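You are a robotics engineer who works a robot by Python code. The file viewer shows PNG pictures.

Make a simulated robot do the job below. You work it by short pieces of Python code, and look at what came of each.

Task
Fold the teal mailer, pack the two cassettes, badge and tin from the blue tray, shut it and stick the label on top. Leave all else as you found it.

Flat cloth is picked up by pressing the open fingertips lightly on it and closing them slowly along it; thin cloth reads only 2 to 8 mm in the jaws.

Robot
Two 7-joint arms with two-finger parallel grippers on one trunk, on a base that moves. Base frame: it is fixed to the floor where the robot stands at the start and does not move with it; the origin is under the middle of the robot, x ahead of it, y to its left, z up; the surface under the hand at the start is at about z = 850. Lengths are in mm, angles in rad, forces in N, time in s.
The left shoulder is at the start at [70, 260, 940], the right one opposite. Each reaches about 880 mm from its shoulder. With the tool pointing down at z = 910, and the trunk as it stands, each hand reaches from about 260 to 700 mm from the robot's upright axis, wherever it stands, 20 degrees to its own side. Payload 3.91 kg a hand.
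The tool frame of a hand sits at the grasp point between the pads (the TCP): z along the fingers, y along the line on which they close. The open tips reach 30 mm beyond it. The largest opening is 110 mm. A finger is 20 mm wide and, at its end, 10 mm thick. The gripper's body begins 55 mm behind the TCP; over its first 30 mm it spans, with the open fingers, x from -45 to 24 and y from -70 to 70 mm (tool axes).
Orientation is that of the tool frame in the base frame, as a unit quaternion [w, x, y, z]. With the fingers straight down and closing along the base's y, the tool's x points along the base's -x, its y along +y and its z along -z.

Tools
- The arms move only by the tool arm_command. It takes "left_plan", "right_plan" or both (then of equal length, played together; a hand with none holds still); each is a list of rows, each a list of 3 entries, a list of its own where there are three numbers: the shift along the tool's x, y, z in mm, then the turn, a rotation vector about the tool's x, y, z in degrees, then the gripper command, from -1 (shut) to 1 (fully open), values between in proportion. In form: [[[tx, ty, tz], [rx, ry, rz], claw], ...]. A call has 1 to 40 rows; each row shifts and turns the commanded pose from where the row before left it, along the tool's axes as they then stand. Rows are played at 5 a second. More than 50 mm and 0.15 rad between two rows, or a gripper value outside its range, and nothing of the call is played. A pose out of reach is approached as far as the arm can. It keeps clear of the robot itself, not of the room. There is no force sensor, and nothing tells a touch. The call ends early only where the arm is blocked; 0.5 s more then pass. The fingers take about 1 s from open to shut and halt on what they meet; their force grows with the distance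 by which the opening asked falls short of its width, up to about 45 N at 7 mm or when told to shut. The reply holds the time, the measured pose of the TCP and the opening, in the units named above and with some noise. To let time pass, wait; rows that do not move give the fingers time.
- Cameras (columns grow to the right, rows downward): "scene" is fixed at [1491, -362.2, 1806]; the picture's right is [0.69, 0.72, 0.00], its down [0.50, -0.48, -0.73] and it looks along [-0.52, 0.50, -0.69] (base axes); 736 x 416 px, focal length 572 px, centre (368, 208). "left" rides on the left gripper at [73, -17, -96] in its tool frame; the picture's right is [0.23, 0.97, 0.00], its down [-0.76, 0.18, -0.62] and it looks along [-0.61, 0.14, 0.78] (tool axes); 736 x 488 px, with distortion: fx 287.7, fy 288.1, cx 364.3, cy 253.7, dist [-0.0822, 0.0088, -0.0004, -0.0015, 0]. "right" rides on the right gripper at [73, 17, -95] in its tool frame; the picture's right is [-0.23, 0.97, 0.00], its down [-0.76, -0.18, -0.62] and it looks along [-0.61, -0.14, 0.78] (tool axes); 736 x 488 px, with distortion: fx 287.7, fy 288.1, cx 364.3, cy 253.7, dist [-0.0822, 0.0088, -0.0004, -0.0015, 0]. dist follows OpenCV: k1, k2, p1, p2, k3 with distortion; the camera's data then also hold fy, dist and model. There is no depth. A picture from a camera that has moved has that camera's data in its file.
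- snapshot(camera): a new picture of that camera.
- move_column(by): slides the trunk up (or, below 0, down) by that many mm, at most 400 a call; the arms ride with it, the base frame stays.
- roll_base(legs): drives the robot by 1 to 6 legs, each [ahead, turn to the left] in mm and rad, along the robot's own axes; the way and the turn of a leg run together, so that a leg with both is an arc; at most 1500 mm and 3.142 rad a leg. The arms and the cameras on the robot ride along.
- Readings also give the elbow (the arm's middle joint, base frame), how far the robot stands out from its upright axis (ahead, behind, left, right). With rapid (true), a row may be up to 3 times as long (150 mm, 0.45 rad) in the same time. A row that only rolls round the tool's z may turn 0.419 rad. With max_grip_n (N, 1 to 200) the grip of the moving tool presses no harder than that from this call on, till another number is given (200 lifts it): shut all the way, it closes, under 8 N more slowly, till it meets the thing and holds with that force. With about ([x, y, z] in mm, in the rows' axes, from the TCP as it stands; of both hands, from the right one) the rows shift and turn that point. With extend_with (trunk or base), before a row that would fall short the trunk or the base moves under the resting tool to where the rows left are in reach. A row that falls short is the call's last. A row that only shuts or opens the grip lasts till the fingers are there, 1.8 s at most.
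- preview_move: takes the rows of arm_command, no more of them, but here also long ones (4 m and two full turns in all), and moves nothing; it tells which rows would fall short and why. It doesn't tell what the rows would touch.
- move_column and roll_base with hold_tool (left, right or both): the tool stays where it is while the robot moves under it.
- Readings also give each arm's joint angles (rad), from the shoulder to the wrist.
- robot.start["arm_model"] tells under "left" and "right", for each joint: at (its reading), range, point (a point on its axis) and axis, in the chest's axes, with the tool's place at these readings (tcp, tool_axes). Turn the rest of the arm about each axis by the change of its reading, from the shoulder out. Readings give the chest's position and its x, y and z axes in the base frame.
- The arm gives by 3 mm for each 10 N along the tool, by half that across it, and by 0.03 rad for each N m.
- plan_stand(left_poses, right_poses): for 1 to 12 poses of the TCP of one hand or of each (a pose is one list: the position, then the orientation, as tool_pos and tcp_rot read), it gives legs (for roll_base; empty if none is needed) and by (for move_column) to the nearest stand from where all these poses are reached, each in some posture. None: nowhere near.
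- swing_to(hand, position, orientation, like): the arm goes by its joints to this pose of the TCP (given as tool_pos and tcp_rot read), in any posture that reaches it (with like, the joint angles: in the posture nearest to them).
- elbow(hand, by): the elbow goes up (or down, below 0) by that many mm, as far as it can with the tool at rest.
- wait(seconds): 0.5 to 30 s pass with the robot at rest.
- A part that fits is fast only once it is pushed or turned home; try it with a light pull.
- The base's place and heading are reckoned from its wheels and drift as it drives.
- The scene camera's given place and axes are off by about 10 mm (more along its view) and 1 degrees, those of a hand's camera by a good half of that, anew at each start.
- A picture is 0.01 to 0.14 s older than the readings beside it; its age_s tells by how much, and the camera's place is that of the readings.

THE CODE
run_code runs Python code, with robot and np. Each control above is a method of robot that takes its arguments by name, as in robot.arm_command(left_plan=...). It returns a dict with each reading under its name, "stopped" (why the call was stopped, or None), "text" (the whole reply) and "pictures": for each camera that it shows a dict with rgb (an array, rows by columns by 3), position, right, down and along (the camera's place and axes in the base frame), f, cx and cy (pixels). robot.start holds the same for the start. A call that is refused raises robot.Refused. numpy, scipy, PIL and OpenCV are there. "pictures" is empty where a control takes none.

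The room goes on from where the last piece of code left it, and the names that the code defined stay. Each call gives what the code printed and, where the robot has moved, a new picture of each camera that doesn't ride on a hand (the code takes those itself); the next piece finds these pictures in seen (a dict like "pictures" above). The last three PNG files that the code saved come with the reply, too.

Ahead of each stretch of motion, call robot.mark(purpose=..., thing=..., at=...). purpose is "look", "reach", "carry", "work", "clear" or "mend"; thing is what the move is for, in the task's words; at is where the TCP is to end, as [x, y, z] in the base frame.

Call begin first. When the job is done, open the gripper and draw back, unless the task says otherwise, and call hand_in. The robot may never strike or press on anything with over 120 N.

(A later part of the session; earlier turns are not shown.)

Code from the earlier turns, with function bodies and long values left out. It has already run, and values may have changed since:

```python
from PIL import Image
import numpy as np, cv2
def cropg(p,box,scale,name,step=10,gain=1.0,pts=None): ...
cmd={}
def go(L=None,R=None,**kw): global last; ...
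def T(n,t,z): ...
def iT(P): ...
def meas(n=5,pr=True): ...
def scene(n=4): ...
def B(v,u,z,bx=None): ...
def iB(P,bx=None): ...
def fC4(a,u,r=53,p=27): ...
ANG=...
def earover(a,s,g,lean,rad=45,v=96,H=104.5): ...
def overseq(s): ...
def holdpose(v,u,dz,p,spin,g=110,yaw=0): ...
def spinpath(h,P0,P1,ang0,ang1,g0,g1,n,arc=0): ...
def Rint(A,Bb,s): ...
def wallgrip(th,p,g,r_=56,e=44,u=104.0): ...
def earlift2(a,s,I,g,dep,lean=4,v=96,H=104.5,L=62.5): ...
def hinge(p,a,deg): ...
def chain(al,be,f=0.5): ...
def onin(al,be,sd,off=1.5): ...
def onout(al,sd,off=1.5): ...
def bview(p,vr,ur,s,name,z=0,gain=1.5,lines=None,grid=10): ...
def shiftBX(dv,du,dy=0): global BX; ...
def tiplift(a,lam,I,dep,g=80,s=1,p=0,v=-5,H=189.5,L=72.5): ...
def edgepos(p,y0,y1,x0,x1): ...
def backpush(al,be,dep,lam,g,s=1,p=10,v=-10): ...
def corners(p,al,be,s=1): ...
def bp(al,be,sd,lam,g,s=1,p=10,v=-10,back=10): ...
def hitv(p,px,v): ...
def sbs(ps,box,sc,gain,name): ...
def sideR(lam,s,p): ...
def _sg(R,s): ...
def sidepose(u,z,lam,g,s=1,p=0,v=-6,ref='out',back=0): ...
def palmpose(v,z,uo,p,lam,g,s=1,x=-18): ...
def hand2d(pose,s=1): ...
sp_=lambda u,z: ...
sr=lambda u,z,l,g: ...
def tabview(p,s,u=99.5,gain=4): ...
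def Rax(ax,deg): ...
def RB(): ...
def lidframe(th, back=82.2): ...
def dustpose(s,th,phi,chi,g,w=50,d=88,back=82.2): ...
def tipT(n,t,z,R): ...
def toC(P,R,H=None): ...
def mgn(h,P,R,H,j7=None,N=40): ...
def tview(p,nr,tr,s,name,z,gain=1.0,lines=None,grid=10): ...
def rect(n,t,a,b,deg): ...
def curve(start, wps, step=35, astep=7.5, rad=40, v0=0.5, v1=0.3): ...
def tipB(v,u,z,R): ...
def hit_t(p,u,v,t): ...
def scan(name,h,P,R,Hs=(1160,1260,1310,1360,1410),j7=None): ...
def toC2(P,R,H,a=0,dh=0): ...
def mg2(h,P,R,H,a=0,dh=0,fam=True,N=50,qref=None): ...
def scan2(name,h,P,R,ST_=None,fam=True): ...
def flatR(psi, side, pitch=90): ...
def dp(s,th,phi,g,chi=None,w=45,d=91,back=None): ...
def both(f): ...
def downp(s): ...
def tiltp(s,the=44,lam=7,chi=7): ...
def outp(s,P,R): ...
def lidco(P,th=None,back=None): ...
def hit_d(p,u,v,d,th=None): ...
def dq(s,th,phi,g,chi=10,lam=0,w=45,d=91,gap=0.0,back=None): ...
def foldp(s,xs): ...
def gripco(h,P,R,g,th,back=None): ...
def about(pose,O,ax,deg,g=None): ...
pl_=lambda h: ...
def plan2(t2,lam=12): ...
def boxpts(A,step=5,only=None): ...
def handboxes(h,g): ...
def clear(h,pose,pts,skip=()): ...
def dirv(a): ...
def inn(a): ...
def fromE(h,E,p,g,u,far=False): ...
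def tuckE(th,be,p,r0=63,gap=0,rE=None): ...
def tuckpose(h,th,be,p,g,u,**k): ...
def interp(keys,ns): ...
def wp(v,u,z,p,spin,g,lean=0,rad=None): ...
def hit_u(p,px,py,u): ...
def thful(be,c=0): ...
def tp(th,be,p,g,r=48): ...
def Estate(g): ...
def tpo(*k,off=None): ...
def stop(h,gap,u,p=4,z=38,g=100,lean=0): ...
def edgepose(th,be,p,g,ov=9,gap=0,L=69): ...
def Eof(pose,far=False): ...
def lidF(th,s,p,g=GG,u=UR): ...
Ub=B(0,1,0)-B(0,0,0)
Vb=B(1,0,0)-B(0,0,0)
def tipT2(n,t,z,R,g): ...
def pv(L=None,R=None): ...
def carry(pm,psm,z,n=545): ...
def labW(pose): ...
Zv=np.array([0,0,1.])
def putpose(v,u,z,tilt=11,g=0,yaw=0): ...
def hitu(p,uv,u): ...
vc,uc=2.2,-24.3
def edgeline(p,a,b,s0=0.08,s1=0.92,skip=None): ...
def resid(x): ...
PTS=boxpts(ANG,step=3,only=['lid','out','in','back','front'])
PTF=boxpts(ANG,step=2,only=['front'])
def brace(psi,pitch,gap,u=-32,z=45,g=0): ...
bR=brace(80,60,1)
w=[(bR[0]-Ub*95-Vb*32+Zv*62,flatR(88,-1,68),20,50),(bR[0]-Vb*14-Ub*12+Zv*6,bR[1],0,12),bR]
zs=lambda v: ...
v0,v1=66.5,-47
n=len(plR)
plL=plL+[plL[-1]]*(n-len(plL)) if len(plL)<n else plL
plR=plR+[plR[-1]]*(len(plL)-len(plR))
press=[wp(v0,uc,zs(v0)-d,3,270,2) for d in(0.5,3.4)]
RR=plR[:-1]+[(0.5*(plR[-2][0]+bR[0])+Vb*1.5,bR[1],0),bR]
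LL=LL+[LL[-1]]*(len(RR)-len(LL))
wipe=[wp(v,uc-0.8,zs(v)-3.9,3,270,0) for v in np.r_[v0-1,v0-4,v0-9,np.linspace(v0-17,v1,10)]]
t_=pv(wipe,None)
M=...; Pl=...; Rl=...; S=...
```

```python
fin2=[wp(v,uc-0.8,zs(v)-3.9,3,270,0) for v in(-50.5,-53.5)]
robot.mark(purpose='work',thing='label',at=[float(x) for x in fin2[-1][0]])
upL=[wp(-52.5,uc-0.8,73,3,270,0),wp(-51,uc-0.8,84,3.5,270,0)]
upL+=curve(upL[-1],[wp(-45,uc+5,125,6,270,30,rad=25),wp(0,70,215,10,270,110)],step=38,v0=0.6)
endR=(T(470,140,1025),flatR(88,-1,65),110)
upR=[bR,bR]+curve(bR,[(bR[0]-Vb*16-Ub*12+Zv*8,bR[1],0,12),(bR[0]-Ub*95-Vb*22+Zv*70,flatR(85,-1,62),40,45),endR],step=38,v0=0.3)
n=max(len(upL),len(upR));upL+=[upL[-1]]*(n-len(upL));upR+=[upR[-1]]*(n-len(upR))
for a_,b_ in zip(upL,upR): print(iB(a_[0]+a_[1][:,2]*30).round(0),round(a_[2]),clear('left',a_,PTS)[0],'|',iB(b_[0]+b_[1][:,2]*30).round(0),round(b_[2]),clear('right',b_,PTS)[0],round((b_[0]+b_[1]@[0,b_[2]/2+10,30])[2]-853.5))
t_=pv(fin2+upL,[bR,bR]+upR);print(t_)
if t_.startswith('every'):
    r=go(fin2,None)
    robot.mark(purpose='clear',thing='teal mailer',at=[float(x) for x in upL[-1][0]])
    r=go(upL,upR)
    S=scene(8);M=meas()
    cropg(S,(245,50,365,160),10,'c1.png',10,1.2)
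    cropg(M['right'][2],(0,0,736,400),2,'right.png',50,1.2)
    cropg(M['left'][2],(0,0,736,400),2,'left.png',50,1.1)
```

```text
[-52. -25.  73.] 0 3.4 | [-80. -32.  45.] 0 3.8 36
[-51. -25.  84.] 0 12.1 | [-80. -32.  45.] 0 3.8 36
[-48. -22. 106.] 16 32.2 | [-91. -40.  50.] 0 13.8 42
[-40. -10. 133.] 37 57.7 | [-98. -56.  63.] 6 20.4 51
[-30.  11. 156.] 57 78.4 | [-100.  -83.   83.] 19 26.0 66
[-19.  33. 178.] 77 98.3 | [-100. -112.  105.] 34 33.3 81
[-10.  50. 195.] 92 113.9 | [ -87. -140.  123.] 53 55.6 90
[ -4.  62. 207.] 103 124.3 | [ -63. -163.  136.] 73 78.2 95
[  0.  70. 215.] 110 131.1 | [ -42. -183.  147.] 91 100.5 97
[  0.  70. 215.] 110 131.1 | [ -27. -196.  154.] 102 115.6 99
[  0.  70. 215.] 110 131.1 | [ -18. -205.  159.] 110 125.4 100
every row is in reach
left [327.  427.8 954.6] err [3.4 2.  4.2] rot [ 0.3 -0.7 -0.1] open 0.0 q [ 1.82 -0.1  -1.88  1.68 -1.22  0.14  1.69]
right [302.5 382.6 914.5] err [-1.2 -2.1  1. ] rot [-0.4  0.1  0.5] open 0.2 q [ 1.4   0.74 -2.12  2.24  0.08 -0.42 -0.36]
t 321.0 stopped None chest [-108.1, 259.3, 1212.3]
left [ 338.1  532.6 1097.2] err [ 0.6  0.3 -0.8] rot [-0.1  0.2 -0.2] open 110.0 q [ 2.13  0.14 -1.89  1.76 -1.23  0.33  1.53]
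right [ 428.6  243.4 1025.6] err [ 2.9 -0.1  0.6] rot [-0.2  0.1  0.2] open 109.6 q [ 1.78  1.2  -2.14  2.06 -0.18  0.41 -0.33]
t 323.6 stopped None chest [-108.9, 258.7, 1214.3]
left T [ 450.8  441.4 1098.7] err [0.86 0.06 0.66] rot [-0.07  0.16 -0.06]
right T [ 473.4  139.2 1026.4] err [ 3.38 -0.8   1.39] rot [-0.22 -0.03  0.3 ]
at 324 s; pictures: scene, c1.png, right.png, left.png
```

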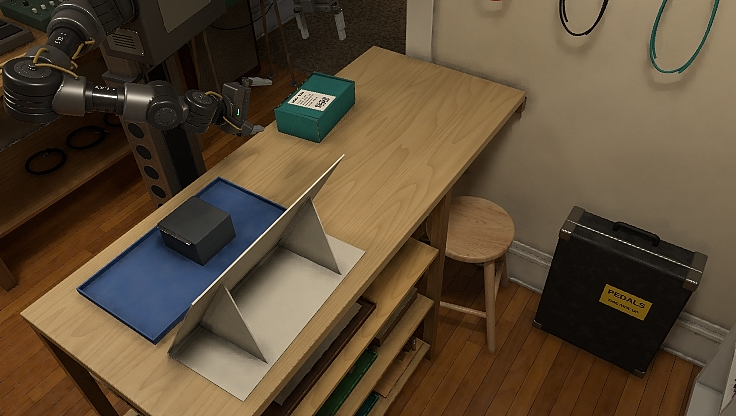

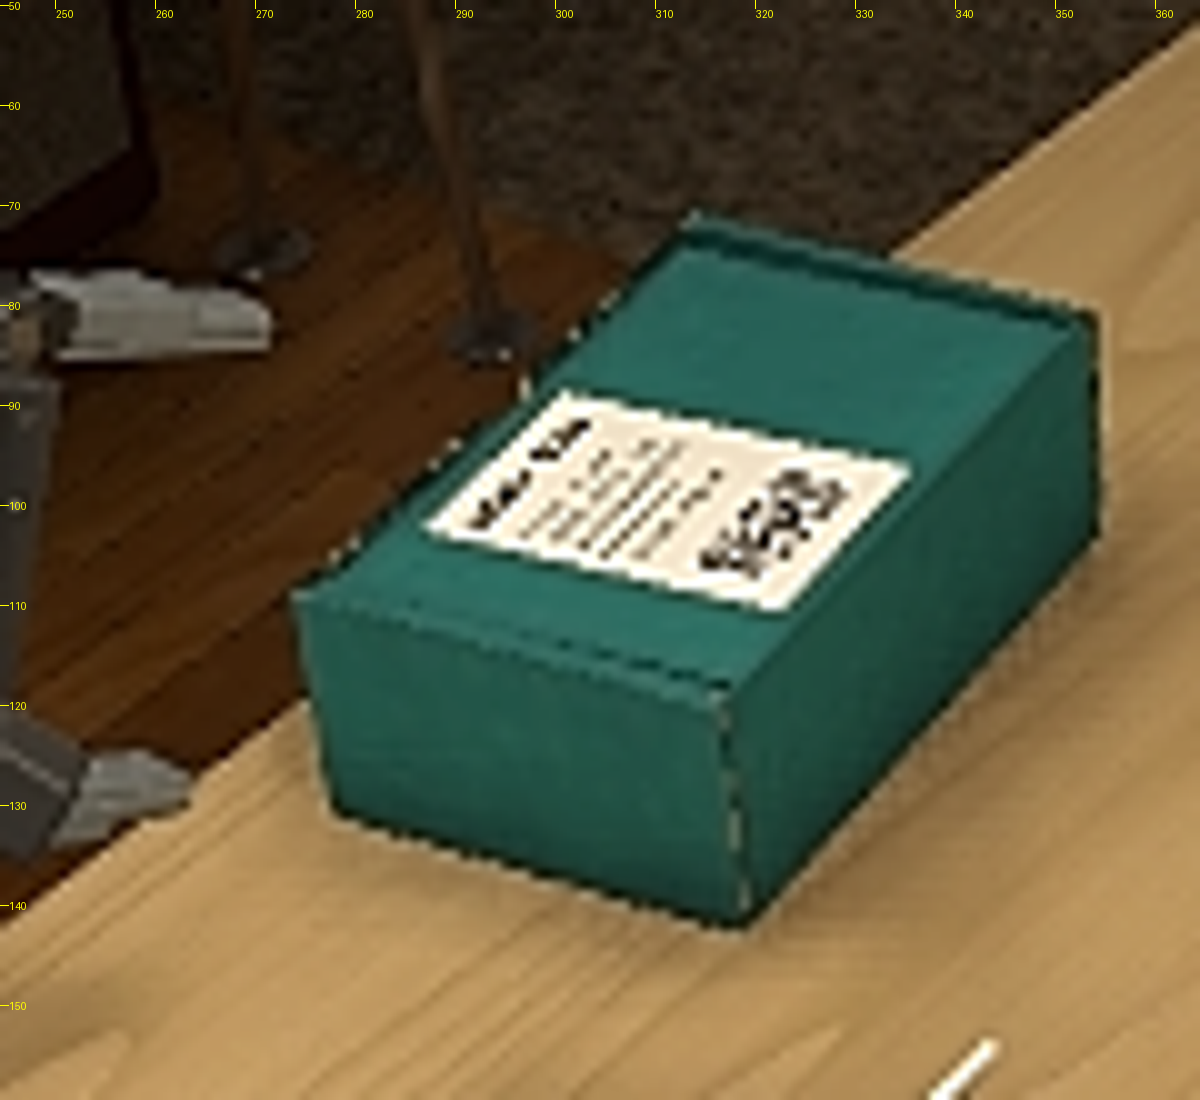

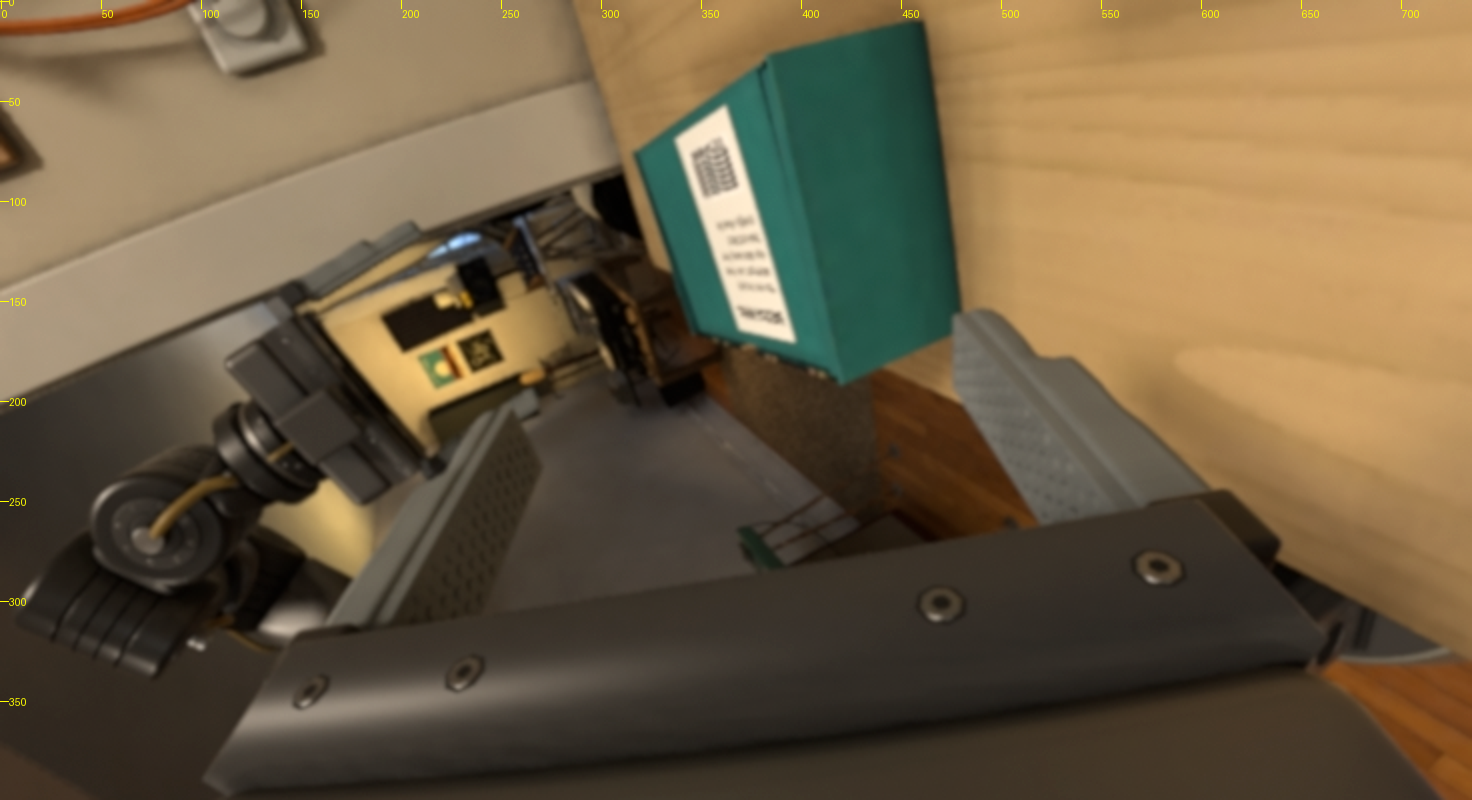

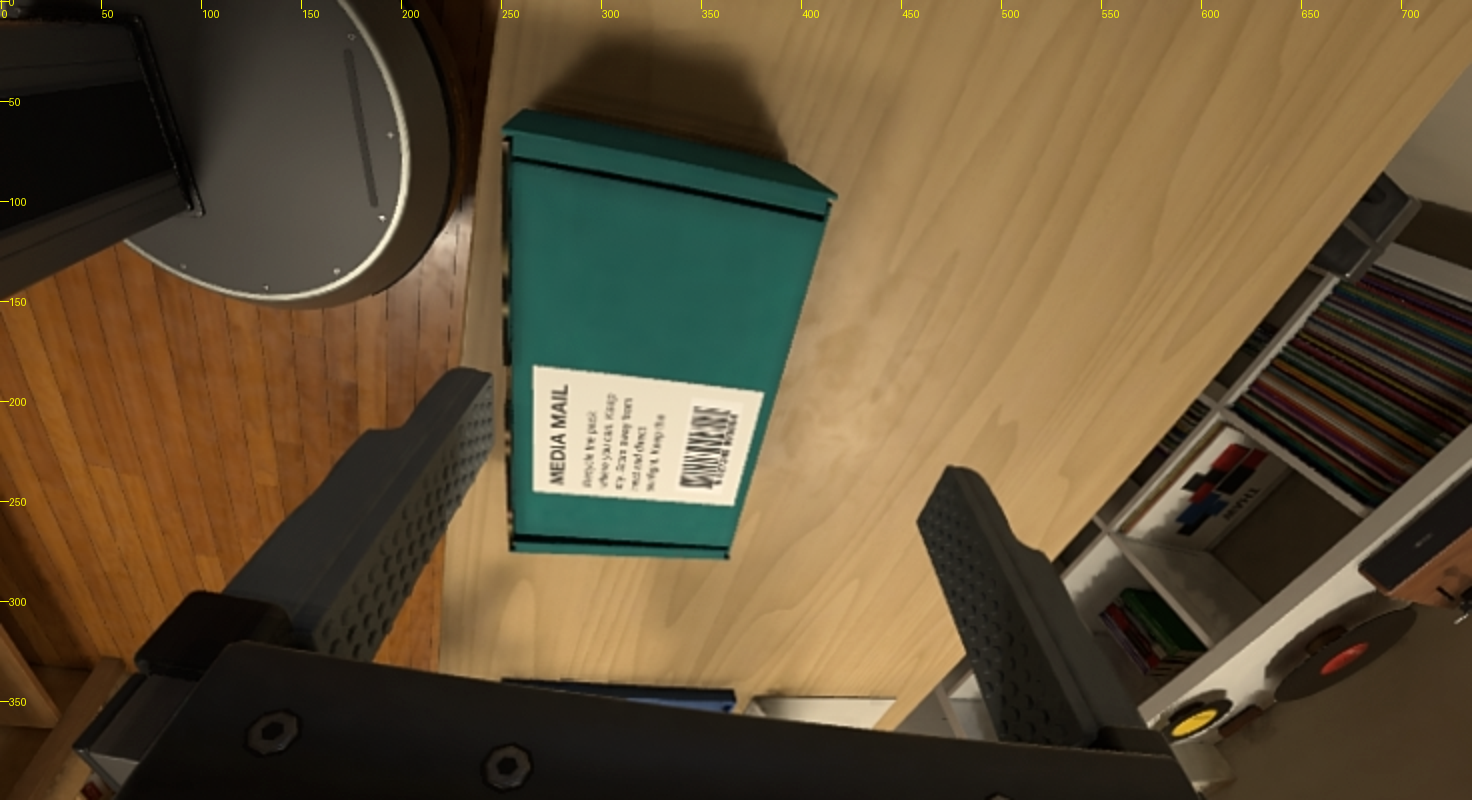

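```python
before=M['left'][2]
robot.wait(seconds=3)
S=scene(8);M=meas(pr=False)
bview(M['left'][2],(-90,90),(-130,130),5,'c1.png',z=74,gain=1.2)
a0=robot.start['pictures']['scene']['rgb'];a1=S['rgb']
Image.fromarray(np.vstack([a0,a1])).resize((1104,1248),Image.BICUBIC).save('c2.png')
print('change in the left picture over the wait',np.abs(before['rgb'].astype(float)-M['left'][2]['rgb'])[50:290,245:425].mean().round(2))
```

```text
change in the left picture over the wait 1.84
at 327 s; pictures: scene, c1.png, c2.png
```

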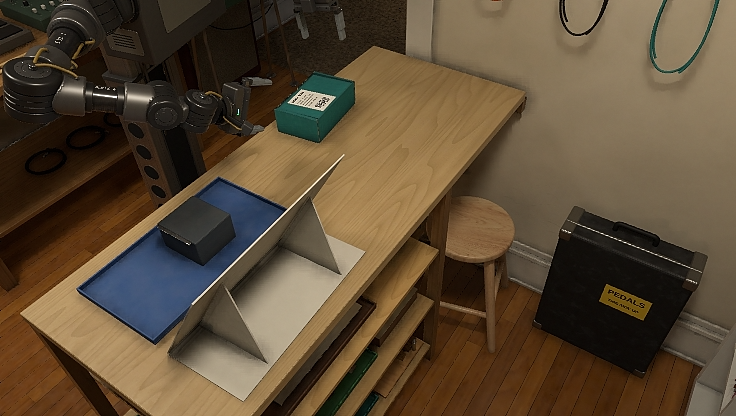

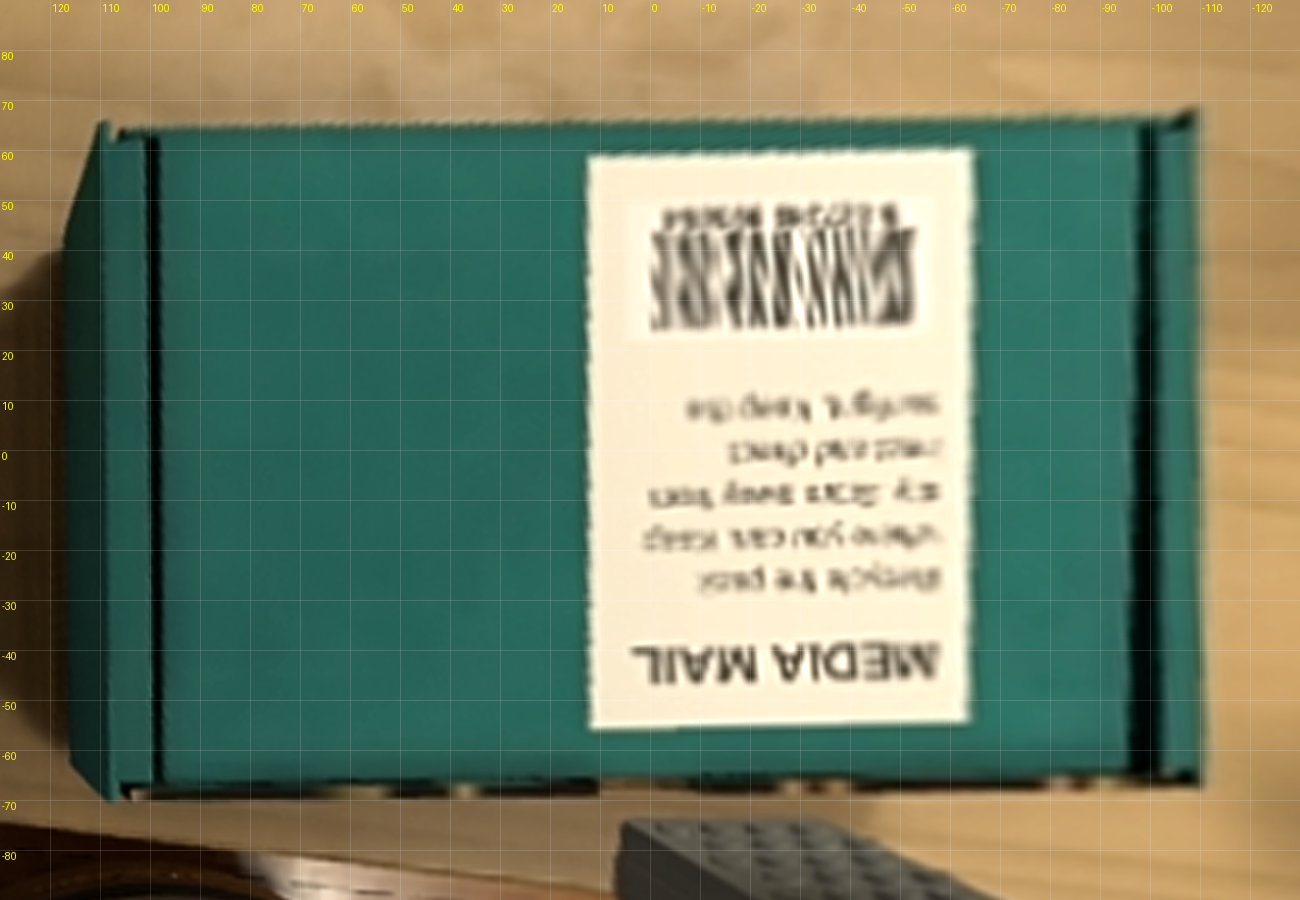

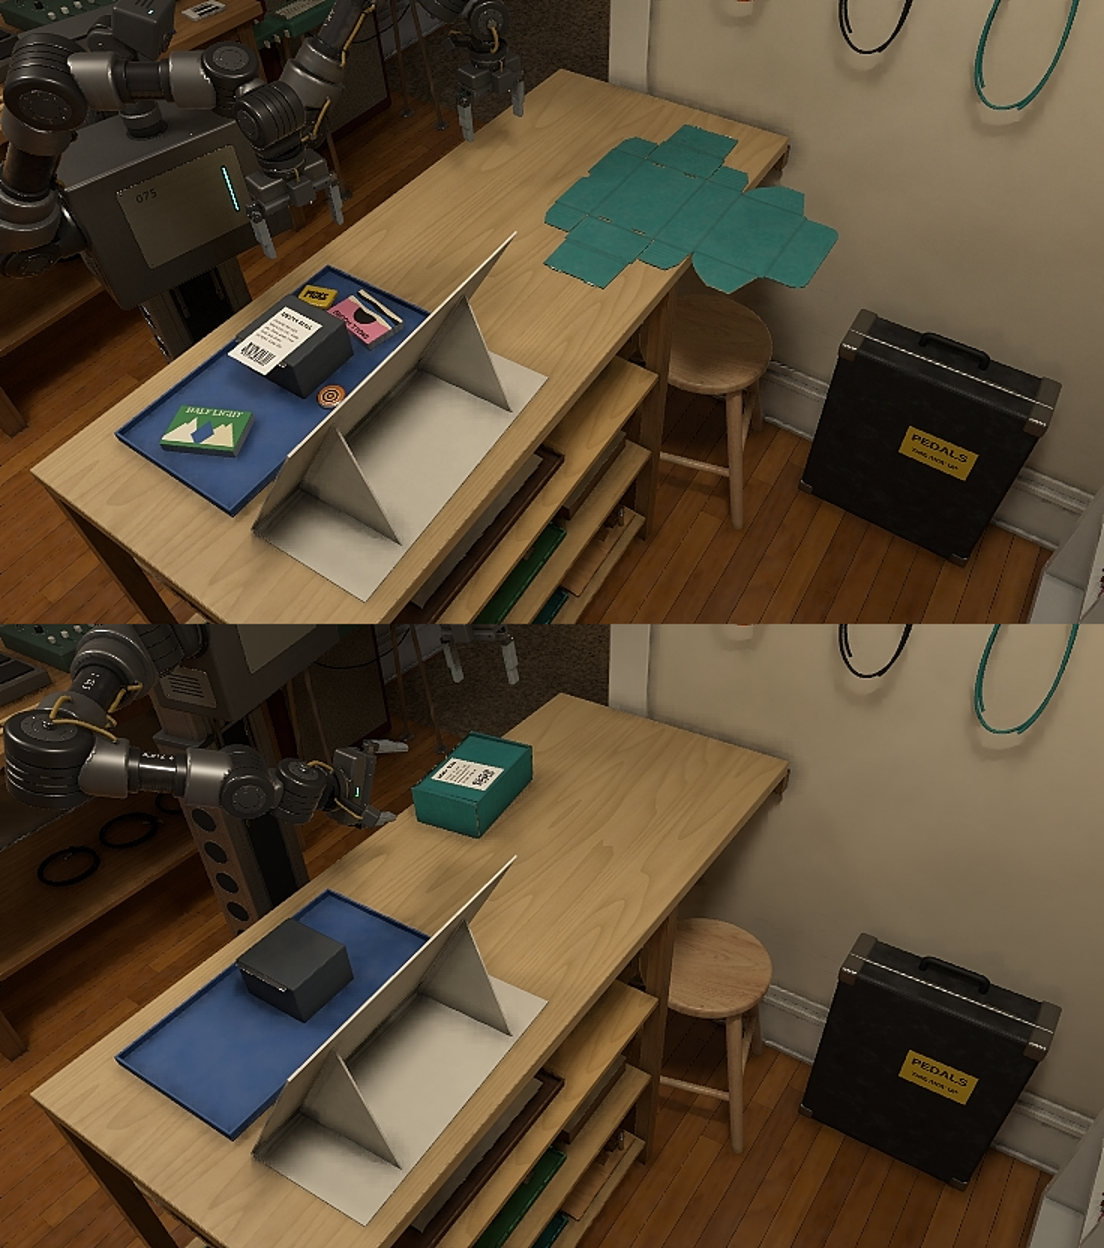

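Request:
hand_in()

```text
Handed in.
```

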